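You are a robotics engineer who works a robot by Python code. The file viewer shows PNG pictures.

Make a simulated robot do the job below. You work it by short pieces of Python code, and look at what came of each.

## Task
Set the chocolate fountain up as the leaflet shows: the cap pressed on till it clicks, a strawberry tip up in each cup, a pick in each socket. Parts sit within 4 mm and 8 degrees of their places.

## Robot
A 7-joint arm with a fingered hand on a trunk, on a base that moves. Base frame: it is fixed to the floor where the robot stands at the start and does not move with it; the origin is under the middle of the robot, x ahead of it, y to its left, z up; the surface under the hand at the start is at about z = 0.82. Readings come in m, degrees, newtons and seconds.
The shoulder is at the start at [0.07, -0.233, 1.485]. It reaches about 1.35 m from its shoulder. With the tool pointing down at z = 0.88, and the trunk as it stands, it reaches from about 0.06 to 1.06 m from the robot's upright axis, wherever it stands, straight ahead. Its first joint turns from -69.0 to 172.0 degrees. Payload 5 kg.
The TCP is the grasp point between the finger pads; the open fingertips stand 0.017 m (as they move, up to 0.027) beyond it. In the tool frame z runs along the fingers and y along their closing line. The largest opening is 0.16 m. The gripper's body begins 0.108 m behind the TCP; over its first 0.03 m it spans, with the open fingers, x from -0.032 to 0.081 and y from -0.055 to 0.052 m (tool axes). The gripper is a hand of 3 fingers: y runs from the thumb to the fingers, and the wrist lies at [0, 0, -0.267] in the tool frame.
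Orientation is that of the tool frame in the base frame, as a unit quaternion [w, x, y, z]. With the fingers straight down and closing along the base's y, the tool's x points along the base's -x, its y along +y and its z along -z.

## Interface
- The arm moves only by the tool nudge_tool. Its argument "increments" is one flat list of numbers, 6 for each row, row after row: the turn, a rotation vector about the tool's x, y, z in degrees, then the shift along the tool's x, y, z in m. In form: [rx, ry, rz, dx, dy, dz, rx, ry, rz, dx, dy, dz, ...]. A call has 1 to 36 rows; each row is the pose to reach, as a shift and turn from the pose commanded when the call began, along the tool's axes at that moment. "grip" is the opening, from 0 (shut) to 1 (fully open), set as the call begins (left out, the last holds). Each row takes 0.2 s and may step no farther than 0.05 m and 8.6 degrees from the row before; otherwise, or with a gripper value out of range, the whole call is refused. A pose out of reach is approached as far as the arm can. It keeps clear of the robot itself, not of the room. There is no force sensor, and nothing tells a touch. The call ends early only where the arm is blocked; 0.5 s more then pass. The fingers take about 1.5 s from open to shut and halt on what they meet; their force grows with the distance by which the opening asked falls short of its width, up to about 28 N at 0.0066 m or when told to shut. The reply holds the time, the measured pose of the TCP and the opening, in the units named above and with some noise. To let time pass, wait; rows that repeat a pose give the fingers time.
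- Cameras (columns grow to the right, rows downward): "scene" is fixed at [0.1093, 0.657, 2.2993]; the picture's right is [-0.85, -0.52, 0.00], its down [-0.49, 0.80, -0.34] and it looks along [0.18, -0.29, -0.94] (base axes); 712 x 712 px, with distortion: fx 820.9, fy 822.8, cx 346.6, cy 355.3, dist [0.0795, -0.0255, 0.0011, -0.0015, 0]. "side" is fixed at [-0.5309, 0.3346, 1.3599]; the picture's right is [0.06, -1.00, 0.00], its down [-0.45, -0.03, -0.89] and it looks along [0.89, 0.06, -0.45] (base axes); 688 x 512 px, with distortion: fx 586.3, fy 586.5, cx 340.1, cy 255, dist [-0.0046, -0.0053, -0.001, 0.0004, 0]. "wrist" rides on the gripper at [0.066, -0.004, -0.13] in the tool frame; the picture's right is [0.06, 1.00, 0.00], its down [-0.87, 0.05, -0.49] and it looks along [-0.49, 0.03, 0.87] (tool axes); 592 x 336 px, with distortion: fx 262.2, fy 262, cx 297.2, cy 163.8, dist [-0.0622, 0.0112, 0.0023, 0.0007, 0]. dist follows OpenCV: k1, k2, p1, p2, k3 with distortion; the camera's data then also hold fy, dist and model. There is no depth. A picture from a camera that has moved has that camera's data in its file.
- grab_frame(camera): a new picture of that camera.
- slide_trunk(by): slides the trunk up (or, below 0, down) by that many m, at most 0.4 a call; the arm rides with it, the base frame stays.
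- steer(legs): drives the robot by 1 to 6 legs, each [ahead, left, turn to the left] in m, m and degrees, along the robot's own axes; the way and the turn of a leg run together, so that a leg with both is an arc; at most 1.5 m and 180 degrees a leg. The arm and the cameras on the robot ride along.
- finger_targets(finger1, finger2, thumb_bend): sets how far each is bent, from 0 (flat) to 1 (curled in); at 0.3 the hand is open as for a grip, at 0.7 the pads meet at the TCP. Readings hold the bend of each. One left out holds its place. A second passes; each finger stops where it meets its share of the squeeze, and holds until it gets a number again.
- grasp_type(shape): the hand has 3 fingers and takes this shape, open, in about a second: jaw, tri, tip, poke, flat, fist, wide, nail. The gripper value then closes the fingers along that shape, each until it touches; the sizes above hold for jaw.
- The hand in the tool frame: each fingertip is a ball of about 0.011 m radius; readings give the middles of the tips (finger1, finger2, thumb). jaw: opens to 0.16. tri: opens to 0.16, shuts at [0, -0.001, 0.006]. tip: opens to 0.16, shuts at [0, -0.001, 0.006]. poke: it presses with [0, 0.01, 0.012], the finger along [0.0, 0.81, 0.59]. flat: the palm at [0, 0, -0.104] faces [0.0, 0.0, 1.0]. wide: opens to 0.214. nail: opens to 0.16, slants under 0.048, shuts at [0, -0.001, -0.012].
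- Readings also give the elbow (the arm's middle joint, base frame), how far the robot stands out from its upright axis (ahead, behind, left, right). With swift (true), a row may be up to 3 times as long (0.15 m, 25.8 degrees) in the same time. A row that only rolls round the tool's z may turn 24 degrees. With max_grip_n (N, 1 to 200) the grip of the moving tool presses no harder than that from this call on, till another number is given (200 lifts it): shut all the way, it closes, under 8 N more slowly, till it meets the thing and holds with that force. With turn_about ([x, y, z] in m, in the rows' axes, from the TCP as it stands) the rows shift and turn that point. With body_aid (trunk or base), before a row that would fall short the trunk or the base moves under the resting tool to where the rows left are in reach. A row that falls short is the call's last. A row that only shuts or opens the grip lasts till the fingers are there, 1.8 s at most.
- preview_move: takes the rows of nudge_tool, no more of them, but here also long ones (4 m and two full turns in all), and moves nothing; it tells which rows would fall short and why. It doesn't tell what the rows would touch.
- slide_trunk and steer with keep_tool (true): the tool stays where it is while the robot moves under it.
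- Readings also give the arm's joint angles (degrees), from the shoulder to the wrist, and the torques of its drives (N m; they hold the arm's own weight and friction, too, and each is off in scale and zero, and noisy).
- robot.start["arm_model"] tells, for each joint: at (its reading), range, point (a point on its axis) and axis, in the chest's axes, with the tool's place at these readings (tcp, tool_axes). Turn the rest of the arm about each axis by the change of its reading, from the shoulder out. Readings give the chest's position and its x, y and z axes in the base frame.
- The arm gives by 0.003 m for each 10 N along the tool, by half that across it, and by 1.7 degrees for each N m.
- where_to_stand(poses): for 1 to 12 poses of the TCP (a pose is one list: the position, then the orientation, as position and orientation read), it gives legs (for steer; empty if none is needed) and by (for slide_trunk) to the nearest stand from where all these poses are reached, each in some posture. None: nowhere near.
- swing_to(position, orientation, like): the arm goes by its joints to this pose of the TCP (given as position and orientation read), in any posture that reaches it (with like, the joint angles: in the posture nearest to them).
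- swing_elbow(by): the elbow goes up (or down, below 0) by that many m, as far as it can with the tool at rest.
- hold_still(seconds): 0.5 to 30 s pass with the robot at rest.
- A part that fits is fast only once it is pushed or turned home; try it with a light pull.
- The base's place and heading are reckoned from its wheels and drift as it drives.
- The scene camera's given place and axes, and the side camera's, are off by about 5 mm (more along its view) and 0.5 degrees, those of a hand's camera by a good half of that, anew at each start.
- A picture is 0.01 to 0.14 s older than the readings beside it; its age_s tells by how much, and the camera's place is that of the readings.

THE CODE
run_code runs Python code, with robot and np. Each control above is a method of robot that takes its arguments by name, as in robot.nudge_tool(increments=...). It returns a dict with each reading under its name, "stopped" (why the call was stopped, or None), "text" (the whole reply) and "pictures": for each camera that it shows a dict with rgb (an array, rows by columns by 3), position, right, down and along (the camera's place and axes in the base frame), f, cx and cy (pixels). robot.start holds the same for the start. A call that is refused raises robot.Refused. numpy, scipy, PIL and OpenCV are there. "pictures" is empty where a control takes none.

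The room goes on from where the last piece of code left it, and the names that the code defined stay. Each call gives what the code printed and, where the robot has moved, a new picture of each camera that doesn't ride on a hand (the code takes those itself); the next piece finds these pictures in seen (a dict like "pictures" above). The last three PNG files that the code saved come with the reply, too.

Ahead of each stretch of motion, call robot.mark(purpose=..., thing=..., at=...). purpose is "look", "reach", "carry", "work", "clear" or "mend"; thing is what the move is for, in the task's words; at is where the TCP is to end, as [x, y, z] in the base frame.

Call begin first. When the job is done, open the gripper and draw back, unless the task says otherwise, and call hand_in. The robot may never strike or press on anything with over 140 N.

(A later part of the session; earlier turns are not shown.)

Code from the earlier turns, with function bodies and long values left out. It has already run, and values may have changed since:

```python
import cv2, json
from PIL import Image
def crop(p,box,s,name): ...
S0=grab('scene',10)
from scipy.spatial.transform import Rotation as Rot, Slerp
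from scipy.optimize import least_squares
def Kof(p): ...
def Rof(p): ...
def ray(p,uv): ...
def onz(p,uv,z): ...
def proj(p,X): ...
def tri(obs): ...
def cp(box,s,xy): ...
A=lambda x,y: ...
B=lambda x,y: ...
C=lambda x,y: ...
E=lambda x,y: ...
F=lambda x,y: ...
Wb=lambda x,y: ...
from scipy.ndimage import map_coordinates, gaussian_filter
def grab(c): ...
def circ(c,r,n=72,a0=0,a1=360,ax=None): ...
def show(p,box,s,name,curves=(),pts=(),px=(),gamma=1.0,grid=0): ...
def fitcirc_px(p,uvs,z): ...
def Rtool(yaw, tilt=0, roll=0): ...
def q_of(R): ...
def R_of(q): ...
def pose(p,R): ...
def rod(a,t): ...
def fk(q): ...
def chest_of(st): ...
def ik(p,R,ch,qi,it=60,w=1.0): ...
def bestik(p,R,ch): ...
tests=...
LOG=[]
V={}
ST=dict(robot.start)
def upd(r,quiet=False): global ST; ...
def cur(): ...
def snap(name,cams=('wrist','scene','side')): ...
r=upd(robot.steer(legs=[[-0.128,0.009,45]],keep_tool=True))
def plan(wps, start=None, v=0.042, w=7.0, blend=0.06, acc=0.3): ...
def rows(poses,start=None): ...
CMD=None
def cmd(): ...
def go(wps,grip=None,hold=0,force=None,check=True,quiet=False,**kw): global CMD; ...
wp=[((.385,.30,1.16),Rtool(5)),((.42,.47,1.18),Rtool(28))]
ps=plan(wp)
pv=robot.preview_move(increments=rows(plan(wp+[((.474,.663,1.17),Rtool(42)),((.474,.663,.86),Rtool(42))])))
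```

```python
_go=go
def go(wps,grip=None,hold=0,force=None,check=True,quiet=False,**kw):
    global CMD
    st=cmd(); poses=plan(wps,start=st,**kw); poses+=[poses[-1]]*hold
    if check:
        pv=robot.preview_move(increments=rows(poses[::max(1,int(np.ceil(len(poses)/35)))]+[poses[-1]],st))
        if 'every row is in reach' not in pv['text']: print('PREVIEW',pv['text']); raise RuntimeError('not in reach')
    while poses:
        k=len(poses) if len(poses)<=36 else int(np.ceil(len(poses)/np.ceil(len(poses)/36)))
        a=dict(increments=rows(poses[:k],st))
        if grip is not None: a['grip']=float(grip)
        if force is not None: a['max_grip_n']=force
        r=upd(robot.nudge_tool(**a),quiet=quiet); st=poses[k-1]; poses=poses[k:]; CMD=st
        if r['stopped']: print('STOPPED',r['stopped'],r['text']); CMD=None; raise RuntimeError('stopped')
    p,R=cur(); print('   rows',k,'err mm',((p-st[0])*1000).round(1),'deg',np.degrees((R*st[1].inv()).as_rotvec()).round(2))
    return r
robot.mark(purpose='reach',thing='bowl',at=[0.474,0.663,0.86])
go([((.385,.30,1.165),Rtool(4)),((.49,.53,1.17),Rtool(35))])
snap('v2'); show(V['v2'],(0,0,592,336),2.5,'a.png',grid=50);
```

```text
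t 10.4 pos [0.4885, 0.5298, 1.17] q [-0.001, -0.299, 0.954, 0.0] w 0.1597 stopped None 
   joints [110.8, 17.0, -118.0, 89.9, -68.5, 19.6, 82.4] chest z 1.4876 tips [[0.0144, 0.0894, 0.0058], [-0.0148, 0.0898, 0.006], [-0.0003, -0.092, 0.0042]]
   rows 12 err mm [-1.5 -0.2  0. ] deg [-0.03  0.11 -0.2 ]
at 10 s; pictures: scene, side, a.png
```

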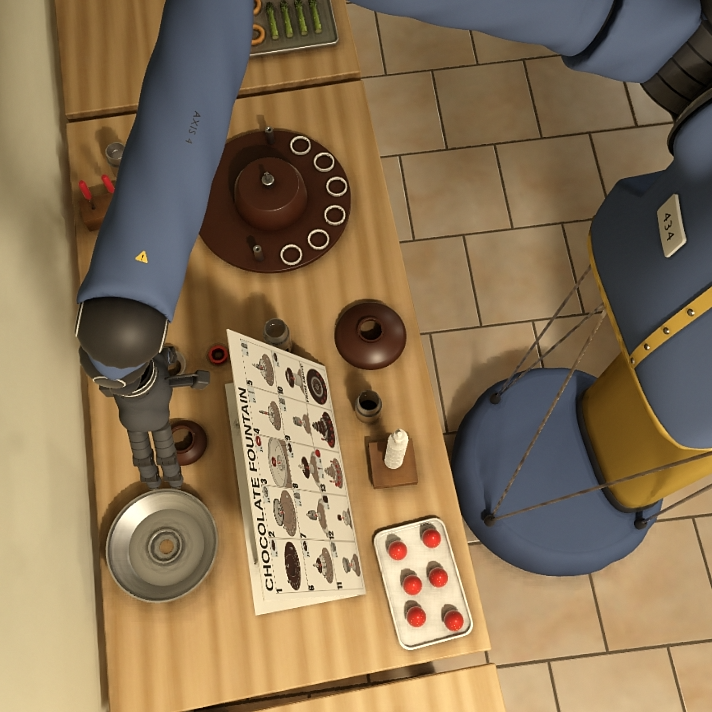

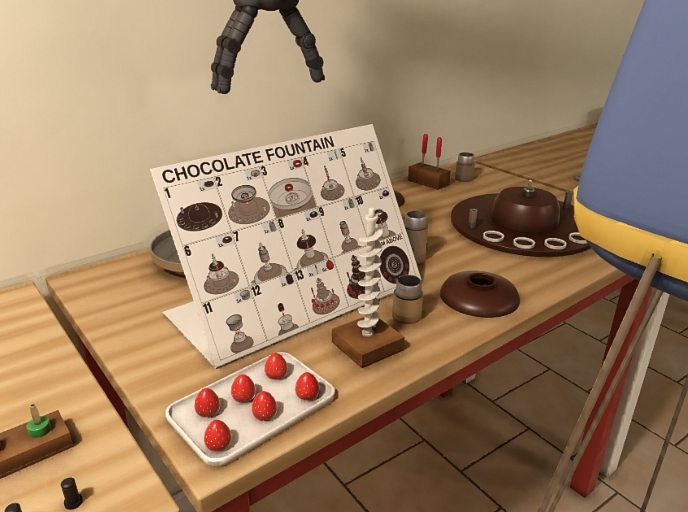

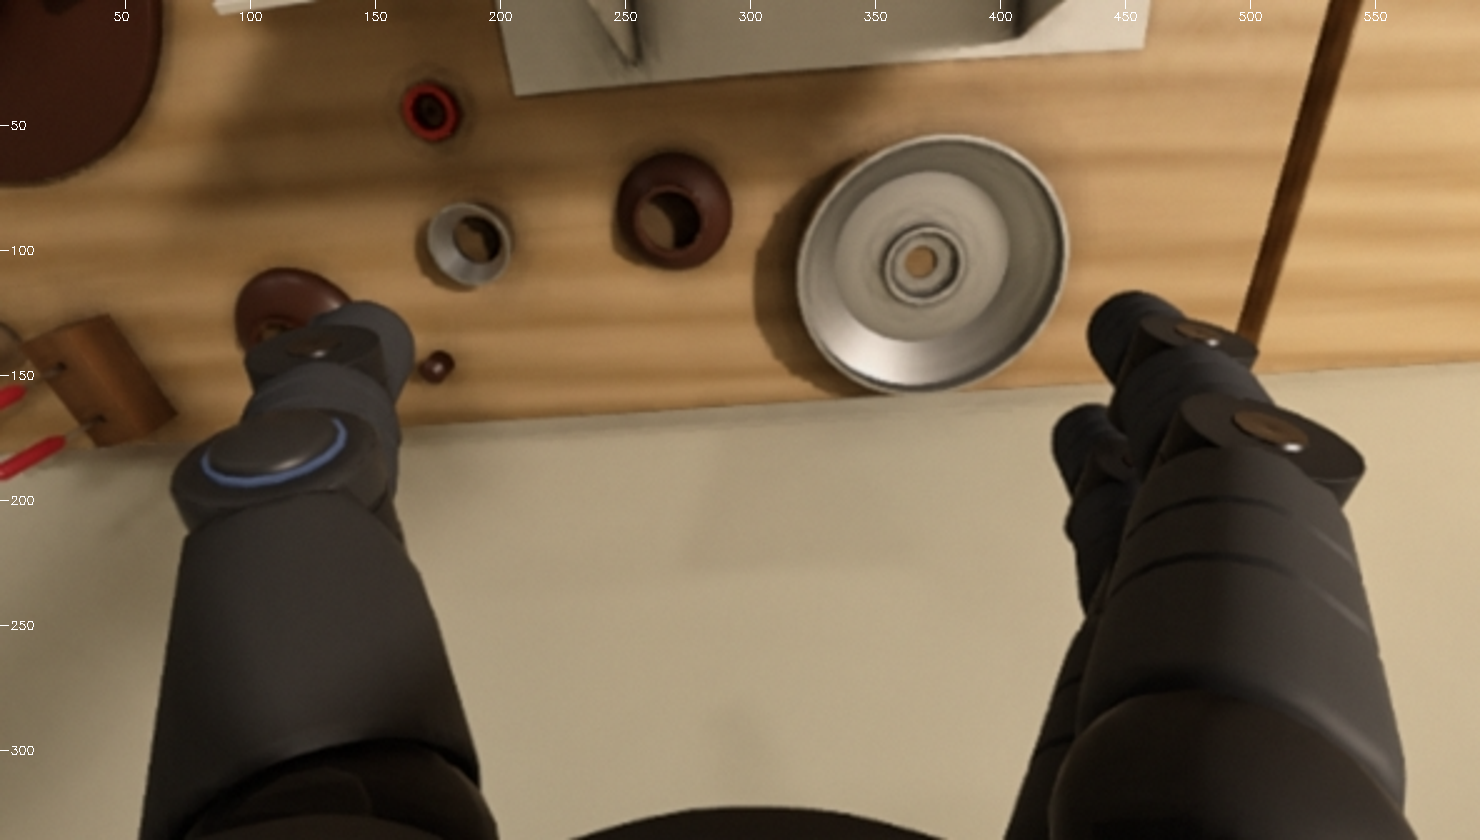

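```python
p=V['v2']; S=V['v2S']; D=V['v2D']
print('bowl hole',tri([(p,Wb(920,262)),(S,B(433,1083))]), onz(p,Wb(920,262),.825))
print('ring',tri([(p,Wb(430,112)),(S,A(790,1272))]))
print('crown',tri([(p,Wb(469,245)),(S0,A(550,1325))]))
print('pickhole2',tri([(p,Wb(60,368)),(S0,A(293,506)),(D,E(586,301))]))
print('pickhole1',tri([(p,Wb(100,420)),(S0,A(167,541)),(D,E(512,279))]))
print('wall',onz(p,Wb(420,425),.825),onz(p,Wb(1400,365),.825), ST['elbow'])
show(D,(440,165,600,265),9,'a.png',grid=10,gamma=.7)
show(S,(185,115,360,280),7,'b.png',grid=10,gamma=.7);
```

```text
bowl hole (array([0.4634, 0.6621, 0.8687]), [0.0018, 0.0018]) [0.4643 0.6786 0.825 ]
ring (array([0.6875, 0.2637, 0.5637]), [0.0046, 0.0046])
crown (array([0.6803, 0.3921, 0.7902]), [0.0108, 0.0108])
pickhole2 (array([0.9391, 0.1802, 0.8667]), [0.0167, 0.0109, 0.0079])
pickhole1 (array([0.97  , 0.2181, 0.8675]), [0.0175, 0.0101, 0.0088])
wall [0.8279 0.447  0.825 ] [0.2651 1.0595 0.825 ] [0.5523, 0.1242, 1.6644]
at 10 s; pictures: a.png, b.png
```

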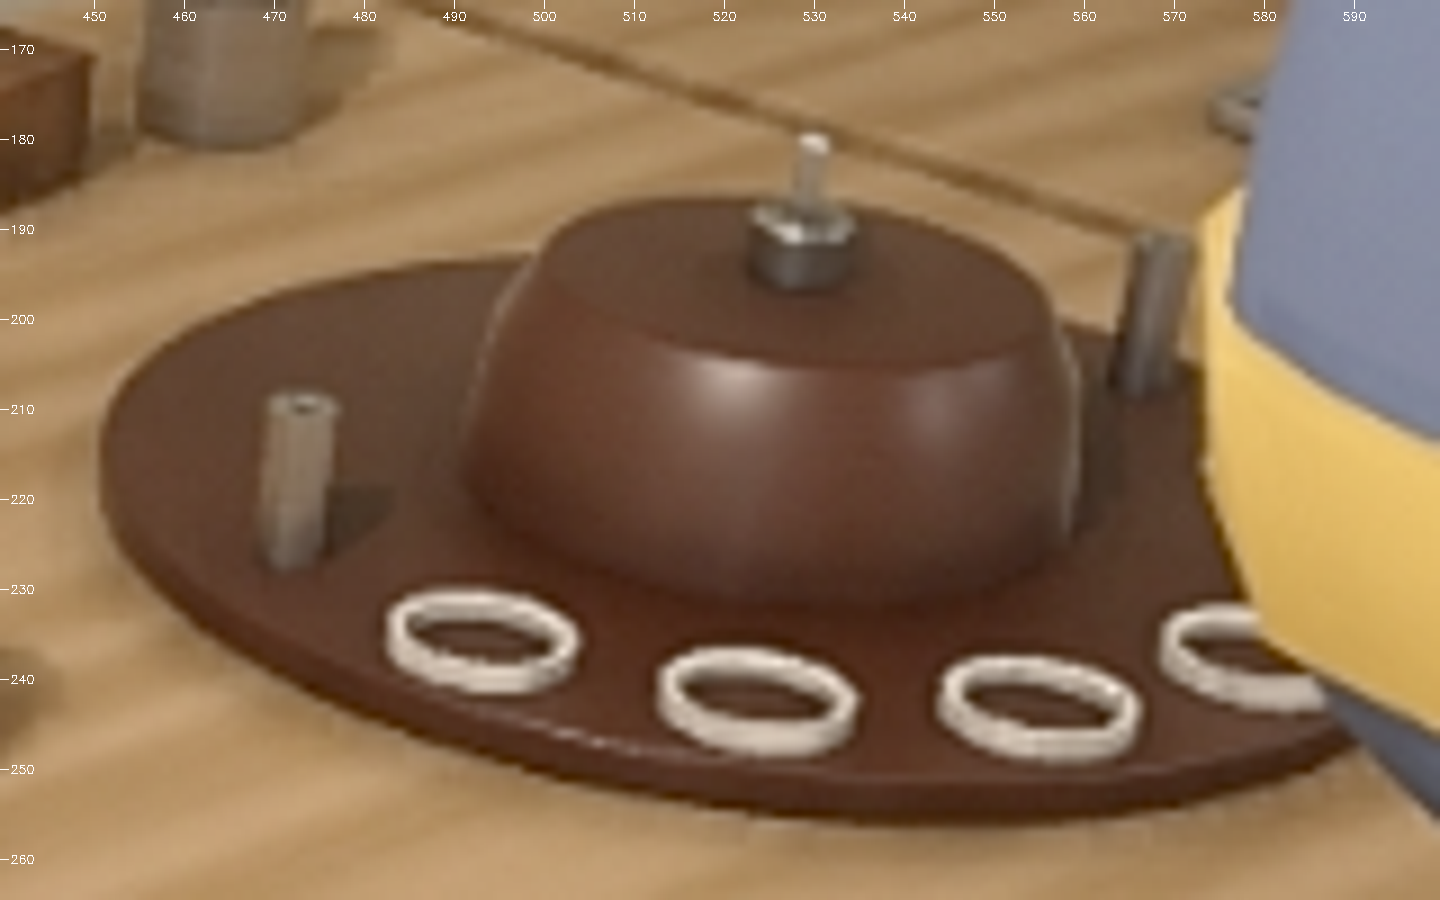

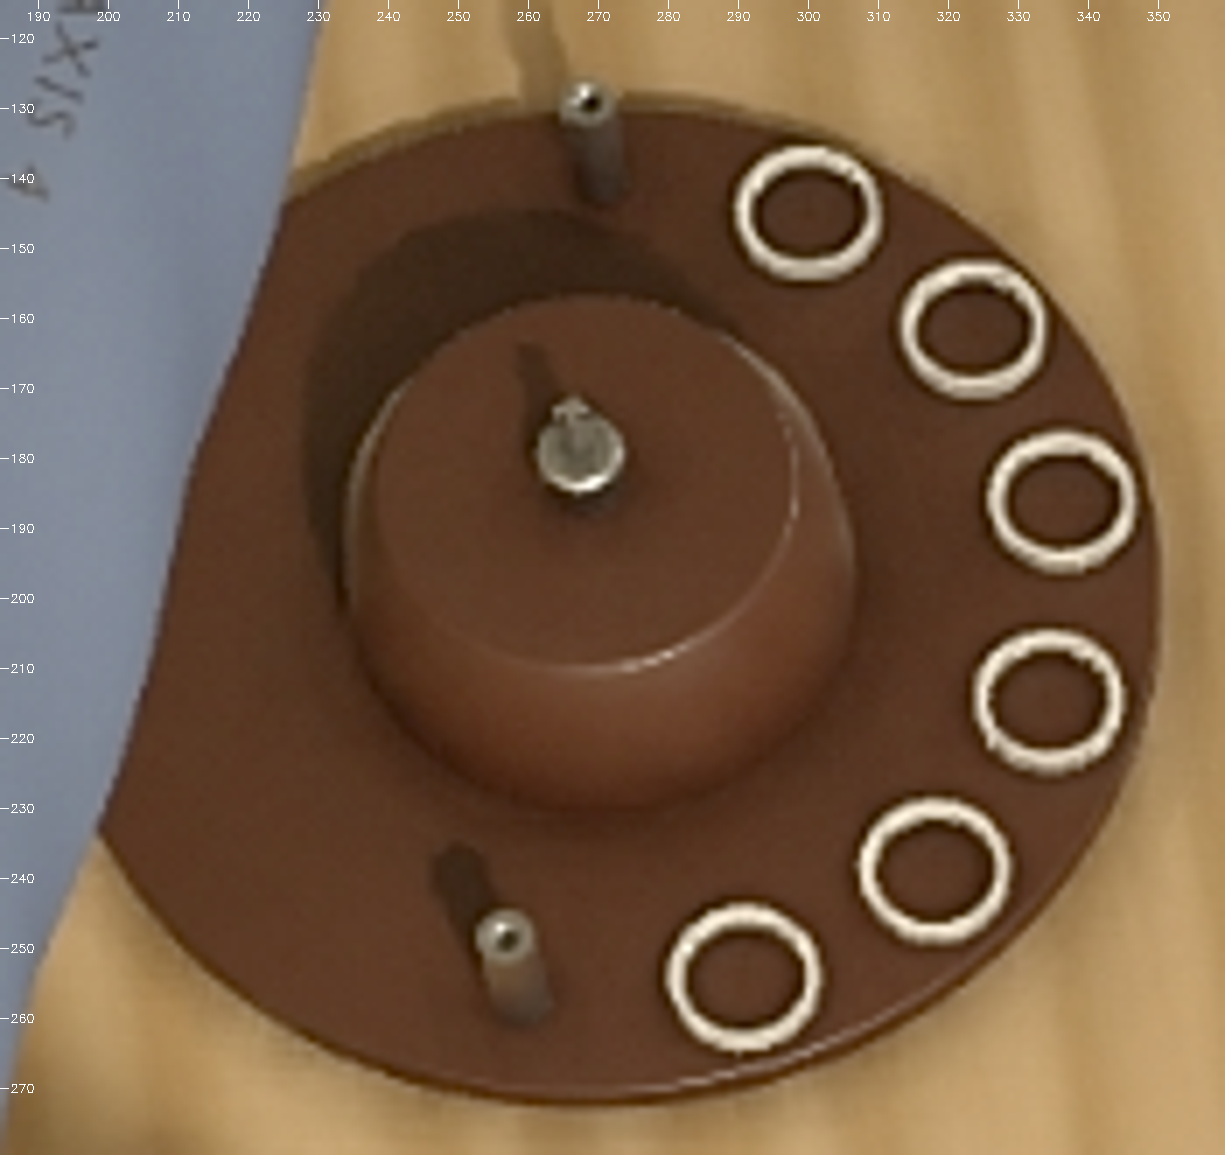

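```python
go([((.468,.668,1.13),Rtool(42)),((.464,.677,.97),Rtool(42))])
r=upd(robot.grasp_type(shape='wide'))
snap('v3'); show(V['v3'],(0,0,592,336),2.5,'a.png',grid=50);
```

```text
t 12.6 pos [0.4629, 0.6757, 0.97] q [0.0, -0.357, 0.934, -0.002] w 0.1597 stopped None 
   joints [94.4, -1.4, -124.3, 60.0, -61.5, 20.1, 68.9] chest z 1.4838 tips [[0.0144, 0.0894, 0.0058], [-0.0148, 0.0898, 0.006], [-0.0003, -0.092, 0.0042]]
   rows 10 err mm [-1.1 -1.3  0. ] deg [-0.21 -0.08 -0.16]
t 13.5 pos [0.4625, 0.6775, 0.9692] q [0.0, -0.357, 0.934, -0.001] w 0.2125 stopped None 
   joints [94.4, -1.3, -124.3, 60.2, -61.4, 19.9, 69.0] chest z 1.4838 tips [[0.0148, 0.1186, -0.0107], [-0.0153, 0.1186, -0.0111], [0.0002, -0.1188, -0.0149]]
at 14 s; pictures: scene, side, a.png
```

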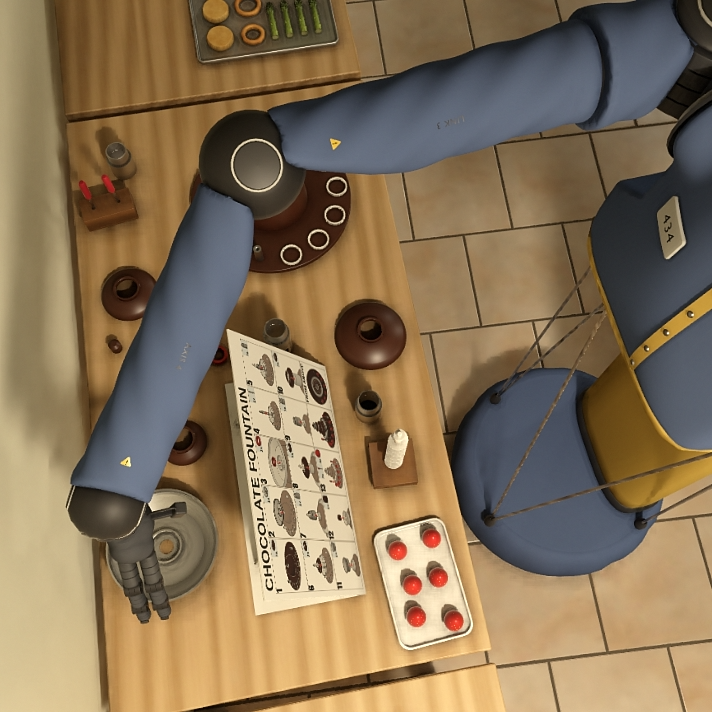

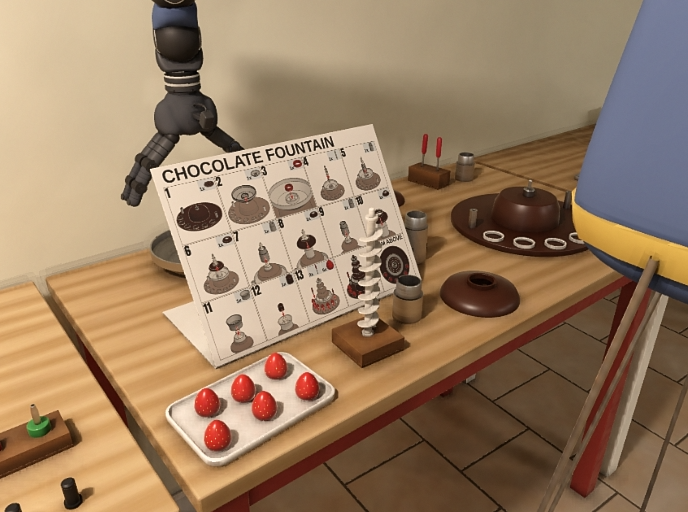

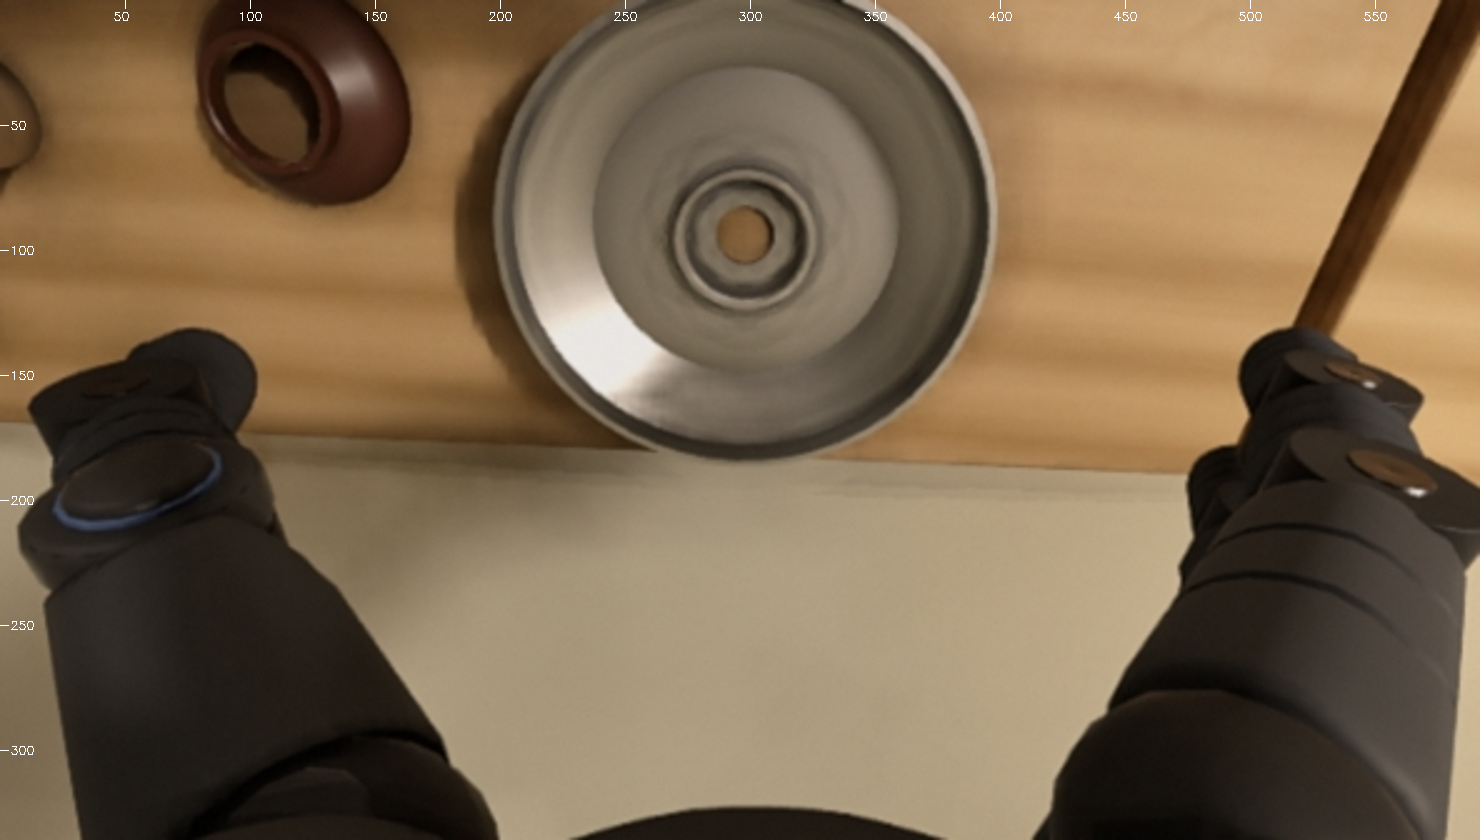

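```python
def edges(p,c,r,a0=0,a1=360,n=60,rng=3.0,mode='any',ax=None,sig=.6,ch=None,minG=3):
    # subpixel edge points near a projected circle. mode: any | in (brighter inside) | out | ridge | valley
    X=circ(c,r,n,a0,a1,ax); uv=proj(p,X); uv2=proj(p,circ(c,r,n,a0+.2,a1+.2,ax)); uo=proj(p,circ(c,r*1.02,n,a0,a1,ax))
    t=uv2-uv; t/=np.linalg.norm(t,axis=1)[:,None]; nr=np.c_[t[:,1],-t[:,0]]; nr*=np.sign(((uo-uv)*nr).sum(1))[:,None]
    return edgepts(p,uv,nr,rng,mode,sig,ch,minG)
def edgepts(p,uv,nr,rng=3.0,mode='any',sig=.6,ch=None,minG=3):
    im=p['rgb'].astype(float); im=np.dstack([gaussian_filter(im[...,k],sig) for k in range(3)])
    if ch is not None: im=(im@np.array(ch,float))[...,None]
    s=np.arange(-rng-.5,rng+.51,.1); out=[]; H,W=im.shape[:2]
    for q,nn in zip(uv,nr):
        pts=q+s[:,None]*nn
        if pts[:,0].min()<1 or pts[:,1].min()<1 or pts[:,0].max()>W-2 or pts[:,1].max()>H-2: continue
        x0,y0=np.maximum(np.floor(pts.min(0)).astype(int)-4,0); x1,y1=np.ceil(pts.max(0)).astype(int)+5
        pr=np.array([map_coordinates(im[y0:y1,x0:x1,k],[pts[:,1]-y0,pts[:,0]-x0],order=3,mode='nearest') for k in range(im.shape[2])]).T
        g=np.gradient(pr,.1,axis=0)
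        sc={'any':lambda:np.linalg.norm(g,axis=1)/np.sqrt(g.shape[1]),'in':lambda:-g.mean(1),'out':lambda:g.mean(1),'ridge':lambda:pr.mean(1)-pr.mean(1).min(),'valley':lambda:pr.mean(1).max()-pr.mean(1)}[mode]()
        i=5+int(np.argmax(sc[5:-5]))
        if i<=5 or i>=len(s)-6 or sc[i]<minG: continue
        out.append(pts[i])
    return np.array(out).reshape(-1,2)
def cres(p,uv,c,r,ax=None):
    # pixel distance of points from the projected circle
    X=circ(c,r,96,ax=ax); q=proj(p,X); d=np.linalg.norm(uv[:,None]-q[None],axis=2); i=d.argmin(1); th=i*2*np.pi/96
    Rr=np.eye(3)
    if ax is not None:
        a=np.array(ax,float)/np.linalg.norm(ax); v=np.cross([0,0,1],a); s=np.linalg.norm(v)
        if s>1e-9: Rr=Rot.from_rotvec(v/s*np.arctan2(s,a[2])).as_matrix()
    f=lambda t:proj(p,np.array(c)+(np.c_[np.cos(t),np.sin(t),0*t]*r)@Rr.T)
    for k in range(2):
        q=f(th); t=(f(th+1e-4)-q)/1e-4; th=th+np.clip(((uv-q)*t).sum(1)/(t*t).sum(1),-.07,.07)
    q=f(th); t=f(th+1e-4)-q; t/=np.linalg.norm(t,axis=1)[:,None]
    return (uv-q)[:,0]*t[:,1]-(uv-q)[:,1]*t[:,0]
def shifted(p,d):
    R=Rof(p); q=dict(p); q['position']=np.array(p['position'])+R.T@d[:3]; R2=(R.T@Rot.from_rotvec(d[3:]).as_matrix()).T
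    q['right'],q['down'],q['along']=R2; return q
def tipsil(p,tip,rad=.011):
    tp,R=p['tcp']; c=tp+R.apply(tip); return circ(c,rad,40,ax=np.array(p['position'])-c)
ims=[]
for k in ['v2','v3']:
    p=V[k]; ims.append(show(p,(40,100,552,220),3,None,curves=[tipsil(p,t) for t in p['st']['fingertips']],gamma=.6))
Image.fromarray(np.vstack(ims)).save('a.png')
p=V['v3']
print(tri([(V['v2'],Wb(920,262)),(p,Wb(745,235))]), onz(p,Wb(745,235),.822))
```

```text
(array([0.4639, 0.6786, 0.8242]), [0.0006, 0.0006]) [0.4638 0.6787 0.822 ]
at 14 s; pictures: a.png
```

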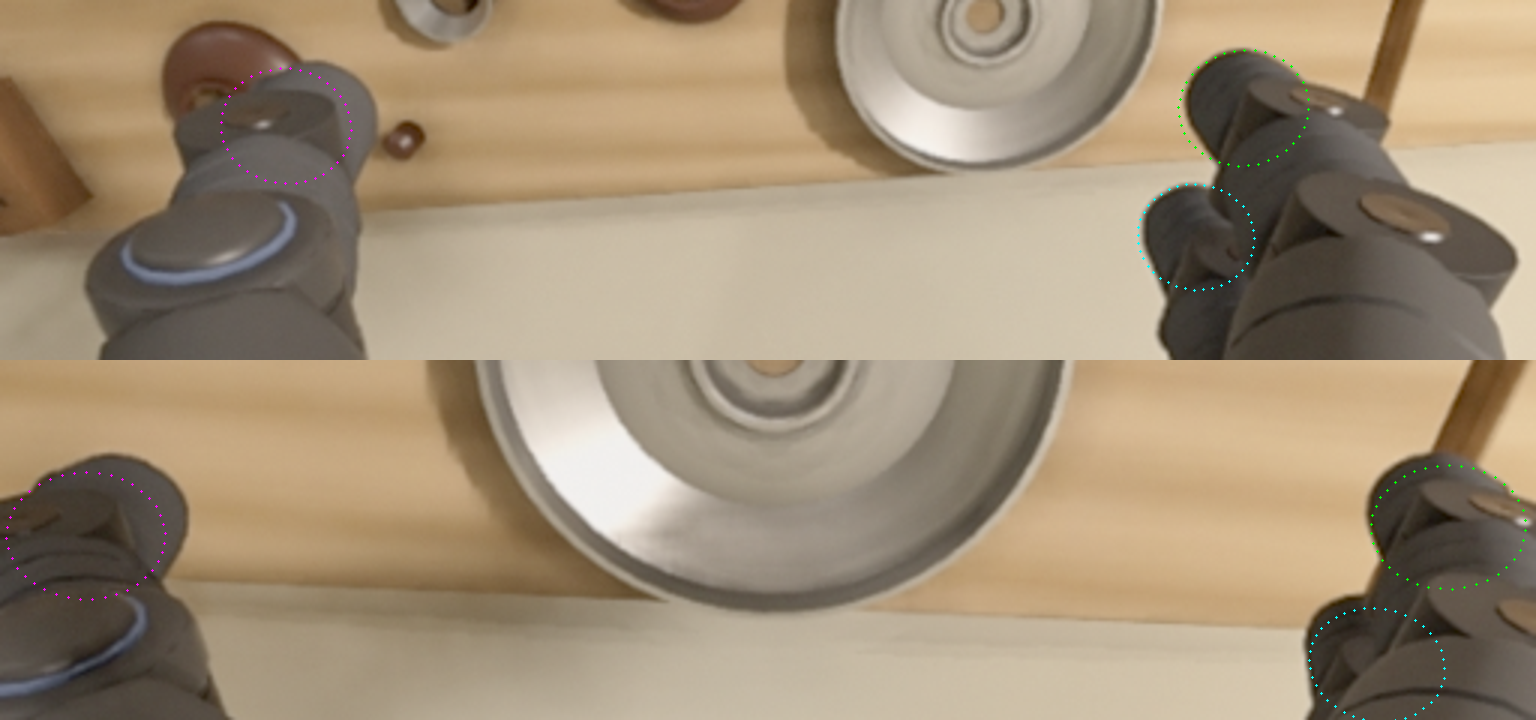

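```python
def fitc(views,c,r,specs,fix=None,it=3,rng=(5,3,2),verbose=True):
    # specs: per view dict of edges() arguments
    x=np.r_[c,r].astype(float); free=[i for i in range(4) if not fix or i not in fix]
    for k in range(it):
        E_=[edges(p,x[:3],x[3],rng=rng[min(k,len(rng)-1)],**s) for p,s in zip(views,specs)]
        def f(y):
            z=x.copy(); z[free]=y; return np.concatenate([cres(p,e,z[:3],z[3]) for p,e in zip(views,E_) if len(e)])
        s=least_squares(f,x[free],loss='cauchy',f_scale=.4,x_scale=.001); x[free]=s.x
    if verbose: print(x,'n',[len(e) for e in E_],'mad px %.2f'%np.median(np.abs(s.fun)))
    return x,E_
vs=[V['v2'],V['v3']]
rimx,Er=fitc(vs,(.464,.6786,.862),.092,[dict(ch=(1,0,-1),mode='out')]*2)
flx,Ef=fitc(vs,(.464,.6786,.824),.065,[dict()]*2)
hox,Eh=fitc(vs,(.464,.6786,.824),.012,[dict(ch=(1,0,-1),mode='in')]*2,rng=(2,2))
cox,Ec=fitc(vs,(.464,.6786,.834),.0275,[dict(mode='ridge')]*2,rng=(2,1.5))
a=show(V['v2'],(305,45,440,165),5,None,px=np.vstack([Er[0],Ef[0],Eh[0],Ec[0]]))
b=show(V['v3'],(190,0,410,200),3,None,px=np.vstack([Er[1],Ef[1],Eh[1],Ec[1]]))
Image.fromarray(np.hstack([a,b])).save('a.png')
a=show(V['v3'],(70,0,175,90),7,None,gamma=.55,grid=10); b=show(V['v2D'],(430,255,535,345),7,None,gamma=.6,grid=10)
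Image.fromarray(np.hstack([a,b])).save('b.png')
```

```text
[0.4622 0.68   0.8576 0.0924] n [48, 47] mad px 0.33
[0.4632 0.6783 0.8264 0.0637] n [59, 52] mad px 0.30
[0.4642 0.6779 0.8256 0.0108] n [60, 60] mad px 0.29
[0.4627 0.6779 0.8405 0.0267] n [60, 50] mad px 0.20
at 14 s; pictures: a.png, b.png
```

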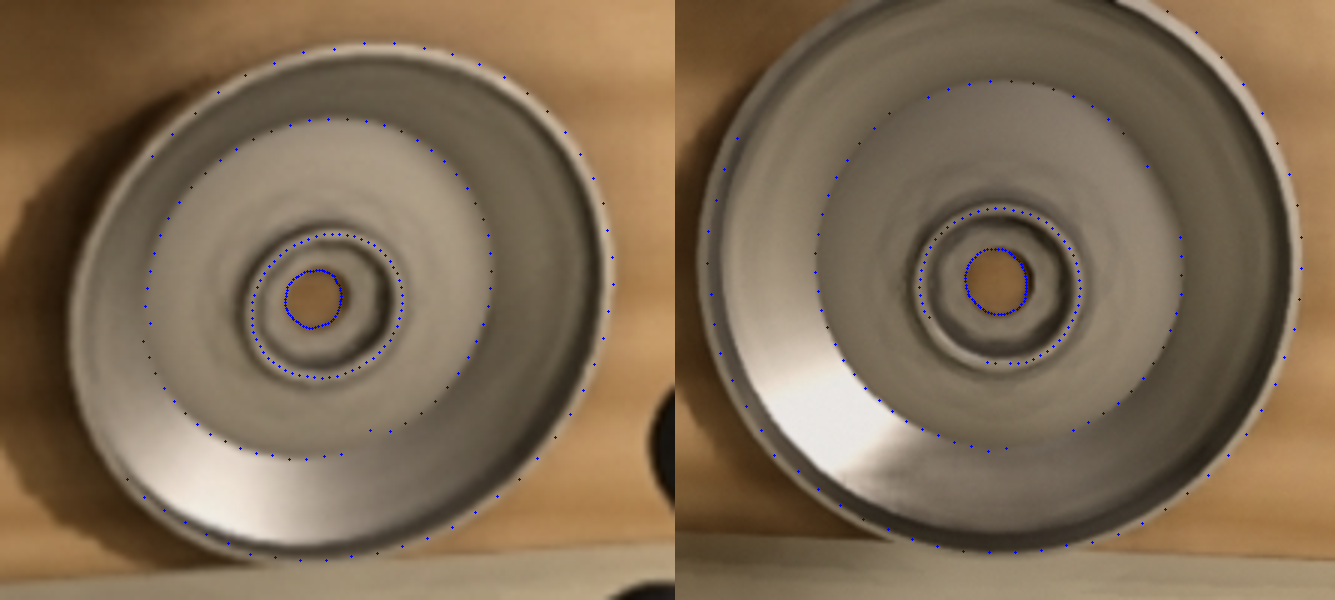

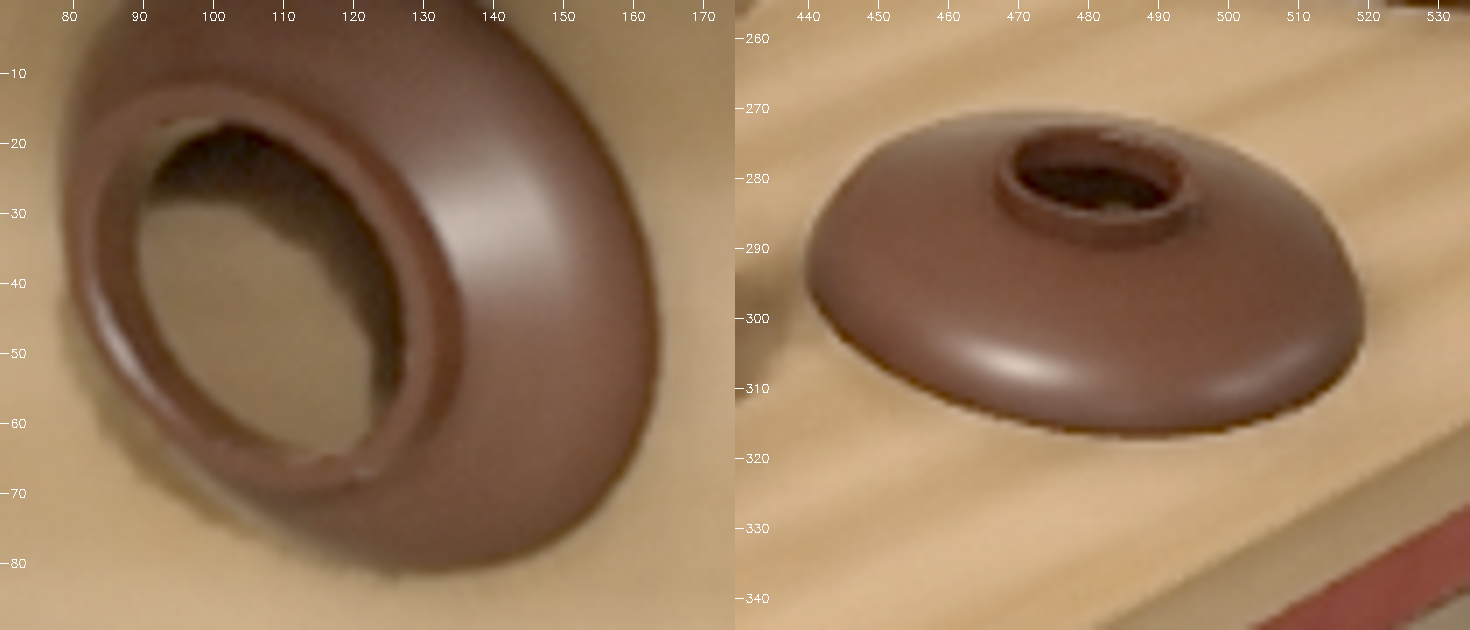

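```python
rimx,Er=fitc(vs,(.463,.678,.864),.0895,[dict(mode='ridge',ch=(0,0,1))]*2,rng=(2.5,2,1.5))
a=show(V['v2'],(305,45,440,165),5,None,px=np.vstack([Er[0]]))
b=show(V['v3'],(190,0,410,200),3,None,px=np.vstack([Er[1]]))
Image.fromarray(np.hstack([a,b])).save('a.png')
def montage(items,s=10,h=12,cols=8,name='b.png',gamma=.75):
    T=[]
    for lab,p,uv in items:
        x0,y0=int(round(uv[0]))-h,int(round(uv[1]))-h
        im=show(p,(x0,y0,x0+2*h,y0+2*h),s,None,gamma=gamma); q=(np.array(uv)+.5-[x0,y0])*s-.5
        cv2.drawMarker(im,(int(round(q[0])),int(round(q[1]))),(0,255,0),cv2.MARKER_CROSS,14,1); cv2.putText(im,lab,(2,12),0,.42,(0,255,255),1); im[-1]=255; im[:,-1]=255; T.append(im)
    while len(T)%cols: T.append(T[0]*0)
    Image.fromarray(np.vstack([np.hstack(T[i:i+cols]) for i in range(0,len(T),cols)])).save(name)
V['S']=V['v2S']; V['D']=V['v2D']
G2=lambda x,y:cp((185,115),7,(x,y)); H2=lambda x,y:cp((440,165),9,(x,y)); W2=lambda x,y:cp((0,0),2,(x,y))
PT={'sockA':{'S':G2(505,939),'D':H2(303,408),'v1':W2(397,462)},
'sockB':{'S':G2(588,102),'D':H2(1160,240)},
'peg':{'S':G2(571,410),'D':H2(815,143)},
'cup1':{'S':G2(744,974),'D':H2(483,634),'v1':W2(357,385)},
'cup2':{'S':G2(935,868),'D':H2(758,692)},'cup3':{'S':G2(1049,698),'D':H2(1040,700)},
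'ph1':{'v0S':A(167,541),'D':E(512,279),'v2':Wb(100,420)},'ph2':{'v0S':A(293,506),'D':E(586,301),'v2':Wb(60,368)},
'lsl':{'S':A(1078,1140),'D':E(480,522),'v1':W2(549,367)},
'ssl':{'S':C(274,481),'D':E(445,851)},'aug':{'S':C(398,603),'D':E(257,494)},
'btier':{'S':np.array([369.8,327.5]),'D':np.array([480.8,278.3]),'v1':W2(388,122)},
'lfTL':{'S':np.array([256.5,614]),'D':np.array([150.3,168.3])},
'lfTR':{'S':A(836,1145),'v1':W2(749,650),'D':np.array([374,123.5]),'v2':Wb(213,13)},
'lfBL':{'S':C(262,1258),'D':F(398,230)},'lfBR':{'S':C(103,343),'v1':W2(548,181)},
'footR':{'S':B(725,268),'v2':Wb(516,97)},'footL':{'D':np.array([163,312]),'v2':Wb(1143,47)},
'bowl':{'S':B(433,1083),'v2':Wb(921,262),'v3':Wb(746,235)},'ring':{'S':A(790,1272),'v2':Wb(430,112)},'crown':{'v0S':A(550,1325),'v2':Wb(469,245)},
'blkT':{'S':C(471,806),'D':E(211,1222)}}
montage([(n+':'+k,V[k],uv) for n,o in PT.items() for k,uv in o.items()],s=8,h=10,cols=9)
```

```text
[0.4633 0.6787 0.86   0.0914] n [44, 45] mad px 0.11
at 14 s; pictures: a.png, b.png
```

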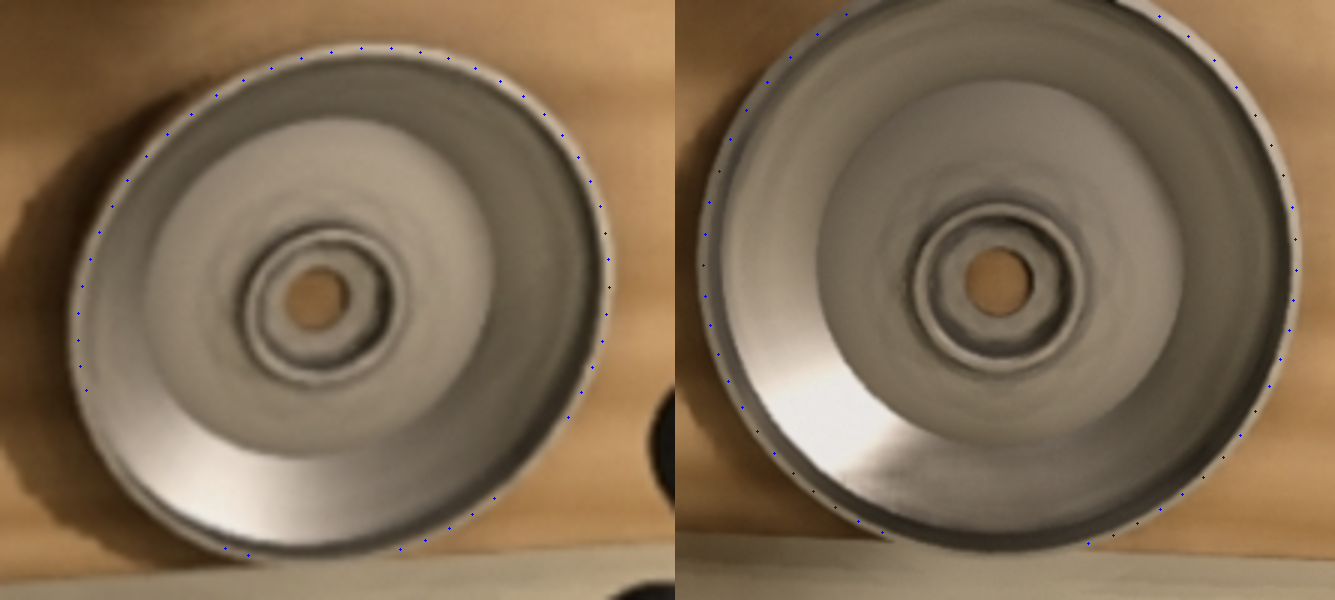

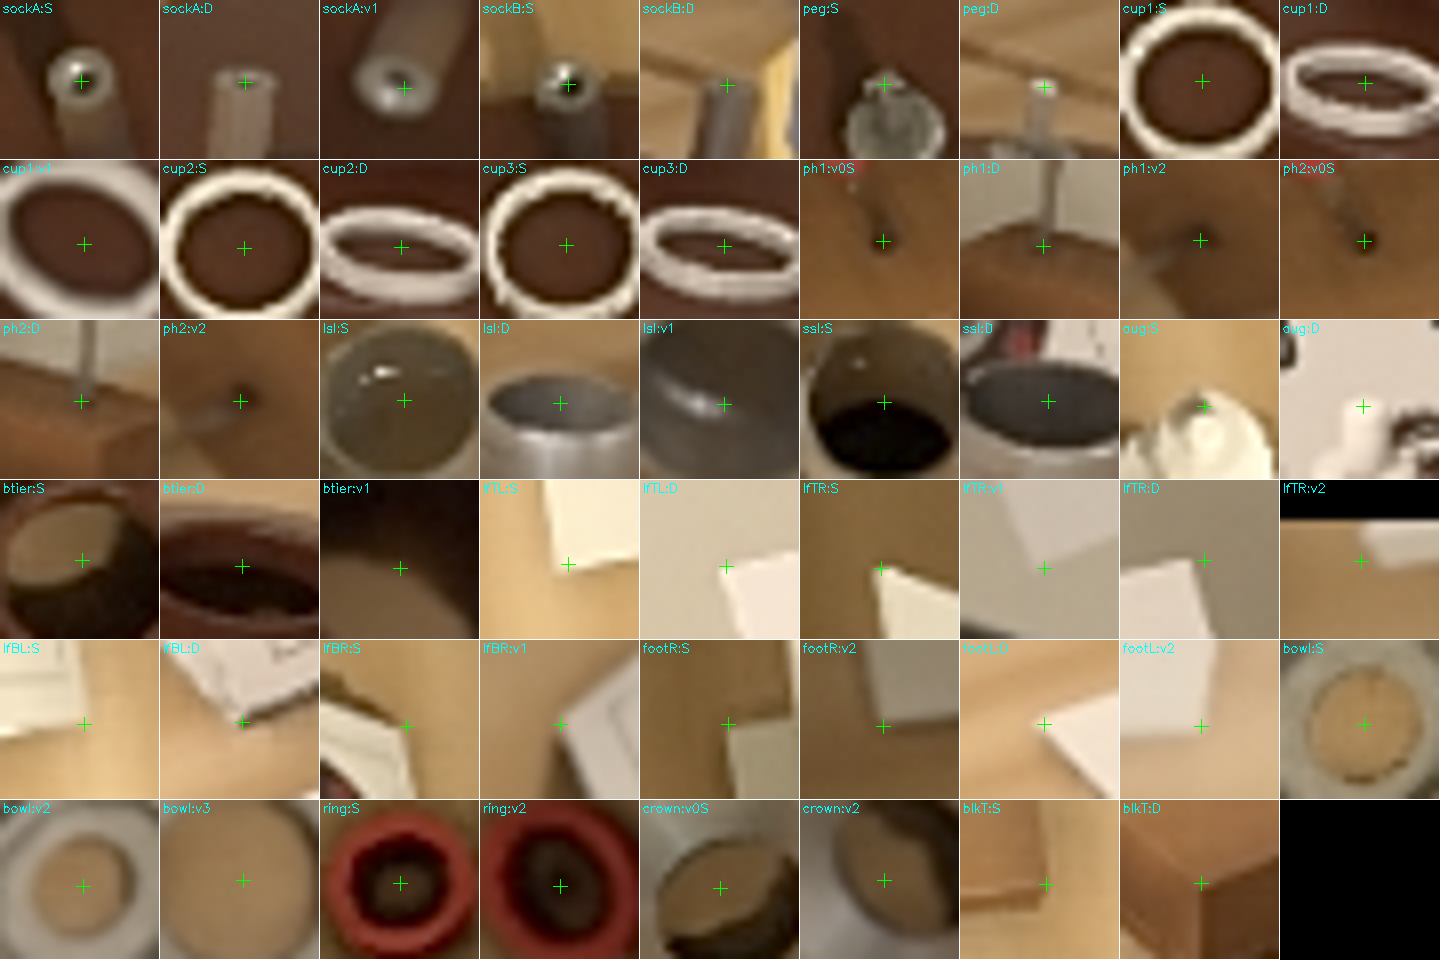

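```python
PT['lfTL']['S']=np.array([255.0,614.7]); PT['lfTL']['D']=np.array([149.6,168.2]); PT['lfTR']['D']=np.array([372.7,123.5]); PT['lfTR']['v2']=np.array([87.3,5.5]); PT['lfTR']['S']+= [-.2,-.3]
PT['footL']['D']=np.array([161.5,311.8]); PT['footL']['v2']+=[0,1]; PT['sockA']['v1']+=[-.9,-.2]; PT['lfBR']['S']+=[-.5,.3]; del PT['btier']
X={}; PRI={}; BLK={}
def par(n,v,s=None):
    if n not in X: X[n]=np.atleast_1d(np.array(v,float))
    if s is not None: PRI[n]=(np.atleast_1d(np.array(v,float)),np.atleast_1d(np.array(s,float))*np.ones(len(X[n])))
    return n
d2r=np.pi/180
par('scene',np.zeros(6),[.012]*3+[.6*d2r]*3); par('side',np.zeros(6),[.012]*3+[.6*d2r]*3); par('wrist',np.zeros(6),[.002,.002,.003]+[.3*d2r]*3)
def camp(k):
    p=V[k]
    if p['cam']!='wrist': return [p['cam']]
    return ['wrist',par('e_'+k,np.zeros(6),[.0005]*3+[.1*d2r]*3)]
def cam(k,X_=None):
    X_=X_ or X; q=V[k]
    for n in camp(k)[::-1]: q=shifted(q,X_[n])
    return q
def add_pt(n,k,uv,s=.5):
    BLK[('p',n,k)]=(camp(k)+[n],lambda X_,k=k,n=n,uv=np.array(uv):(proj(cam(k,X_),X_[n])-uv)/s,1.)
def add_c(obj,n,k,E_,s=.25,neff=8):
    if len(E_)<4: return
    BLK[('c',n,k)]=(camp(k)+[obj,n],lambda X_:cres(cam(k,X_),E_,np.r_[X_[obj],X_[n][0]],X_[n][1])/s,min(1.,neff/len(E_)))
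def solve(it=6,verbose=True,only=None):
    global COV,IDX
    names=sorted({n for b in BLK.values() for n in b[0]}) if only is None else list(only); IDX={}; N=0
    for n in names: IDX[n]=slice(N,N+len(X[n])); N+=len(X[n])
    for k in range(it):
        H=np.eye(N)*1e-2; g=np.zeros(N); cost=0
        for n in names:
            if n in PRI: m,s=PRI[n]; i=np.arange(N)[IDX[n]]; H[i,i]+=1/s**2; g[i]+=(X[n]-m)/s**2
        for key,(ps,f,w) in BLK.items():
            ps=[n for n in ps if n in IDX]
            if not ps: continue
            r=f(X); cols=[]; J=[]
            for n in ps:
                for j in range(len(X[n])):
                    X[n][j]+=1e-6; J.append((f(X)-r)/1e-6); X[n][j]-=1e-6; cols.append(IDX[n].start+j)
            J=np.array(J).T; W=w/(1+(r/2.5)**2) if k>0 else w/np.sqrt(1+(r/2.5)**2)
            H[np.ix_(cols,cols)]+=J.T@(J*W[:,None]); g[cols]+=J.T@(W*r); cost+=(W*r*r).sum()
        d=-np.linalg.solve(H,g)
        for n in names: X[n]+=d[IDX[n]]
        if np.abs(d).max()<2e-5: break
    COV=np.linalg.inv(H)
    if verbose:
        print('cost %.1f'%cost,'it',k)
        for n in ['wrist','scene','side']:
            if n in IDX: print(n,(X[n][:3]*1000).round(1),(X[n][3:]/d2r).round(2),'+-',(sd(n)[:3]*1000).round(1),(sd(n)[3:]/d2r).round(2))
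        print('bad',[(k_[1:],round(float(np.median(np.abs(b[1](X)))),1)) for k_,b in BLK.items() if np.median(np.abs(b[1](X)))>1.8])
def sd(n): return np.sqrt(np.diag(COV)[IDX[n]])
def rep(*ns):
    for n in ns: print('%-10s'%n,X[n].round(4),'+-',(sd(n)*1000).round(1))
for n,o in PT.items():
    x0=tri([(V[k],uv) for k,uv in o.items()])[0]
    if n=='ring': x0=[.6,.34,.83]
    if n=='crown': x0=[.66,.41,.85]
    par(n,x0)
    for k,uv in o.items(): add_pt(n,k,uv,.6)
par('ring',[.6,.34,.831],[1,1,.004]); par('crown',[.66,.41,.85],[1,1,.008])
par('oBowl',[.4633,.6787]); par('bRim',[.86,.0914]); par('bFloor',[.826,.0637]); par('bCol',[.838,.0267])
for i,k in enumerate(['v2','v3']):
    add_c('oBowl','bRim',k,Er[i]); add_c('oBowl','bFloor',k,Ef[i],.35); add_c('oBowl','bCol',k,Ec[i])
solve(10)
def obs_c(obj,n,k,s=.25,neff=8,**kw):
    e=edges(cam(k),np.r_[X[obj],X[n][0]],X[n][1],**kw); add_c(obj,n,k,e,s,neff); return e
e1=obs_c('oBowl','bRim','S',mode='ridge',ch=(0,0,1),rng=2); e2=obs_c('oBowl','bCol','S',mode='ridge',rng=2); e3=obs_c('oBowl','bRim','D',mode='ridge',ch=(0,0,1),rng=2,a0=60,a1=175)
solve(10); rep(*PT,'oBowl','bRim','bFloor','bCol')
c=np.r_[X['oBowl'],X['bRim'][0]]
a=show(cam('D'),(140,220,200,290),10,None,px=e3,curves=[circ(c,.093),circ(c-[0,0,.015],.093)]); b=show(cam('S'),(95,475,235,615),5,None,px=np.vstack([e1,e2])); Image.fromarray(np.hstack([a,b])).save('a.png')
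```

```text
cost 44.3 it 9
wrist [-0.4  0.1 -1. ] [ 0.15 -0.21  0.15] +- [1.8 1.7 2.6] [0.18 0.17 0.19]
scene [-4.2 10.8 -0.1] [-0.22  0.09 -0.55] +- [5.8 5.5 5.7] [0.22 0.24 0.21]
side [  3.6  16.4 -12.1] [-0.2  -0.54 -0.72] +- [4.4 6.3 4.8] [0.28 0.25 0.23]
bad [(('lfTL', 'S'), 11.3)]
cost 69.4 it 6
wrist [-0.6  0.5 -1. ] [ 0.12 -0.29  0.12] +- [1.7 1.7 2.6] [0.17 0.16 0.19]
scene [-3.1 12.8  0.7] [-0.11  0.03 -0.56] +- [5.3 5.  4.1] [0.19 0.22 0.19]
side [  4.3  19.9 -11.9] [-0.05 -0.53 -0.88] +- [3.5 4.8 3.2] [0.22 0.2  0.17]
bad [(('lfTL', 'S'), 10.9)]
sockA      [0.6419 0.131  0.8678] +- [3.4 2.8 3.7]
sockB      [ 0.772  -0.1038  0.8715] +- [4.5 3.8 4.3]
peg        [0.6982 0.0069 0.9195] +- [3.9 3.2 3.9]
cup1       [0.5914 0.0919 0.8328] +- [3.4 2.8 3.9]
cup2       [0.5642 0.0344 0.8339] +- [3.5 2.9 4. ]
cup3       [ 0.566  -0.0291  0.834 ] +- [3.7 3.1 4. ]
ph1        [0.9662 0.2262 0.8593] +- [4.7 3.5 4.2]
ph2        [0.9347 0.1881 0.8595] +- [4.5 3.5 4.1]
lsl        [0.5092 0.2611 0.9087] +- [2.6 2.1 3.4]
ssl        [0.2982 0.2791 0.8787] +- [2.3 1.9 3.4]
aug        [0.2084 0.3419 1.0391] +- [2.1 1.8 3.3]
lfTL       [0.2518 0.6711 1.0708] +- [2.1 1.8 3.1]
lfTR       [0.5244 0.3531 1.0785] +- [2.2 1.9 2.8]
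lfBL       [0.1288 0.561  0.8093] +- [1.9 1.6 3.5]
lfBR       [0.4106 0.2502 0.8227] +- [3.  2.4 8.5]
footR      [0.558 0.376 0.799] +- [ 7.   5.6 24.4]
footL      [0.2663 0.6927 0.8122] +- [1.9 1.8 3.3]
bowl       [0.465  0.6777 0.8216] +- [2.1 2.1 4.7]
ring       [0.5934 0.3412 0.8306] +- [2.7 2.6 3.9]
crown      [0.65   0.409  0.8497] +- [4.  2.8 7.3]
blkT       [0.1505 0.3482 0.8329] +- [2.1 1.7 3.5]
oBowl      [0.4649 0.678 ] +- [1.9 1.9]
bRim       [0.8578 0.0926] +- [2.9 0.3]
bFloor     [0.8214 0.065 ] +- [3.1 0.3]
bCol       [0.8333 0.0273] +- [3.  0.1]
at 14 s; pictures: a.png
```

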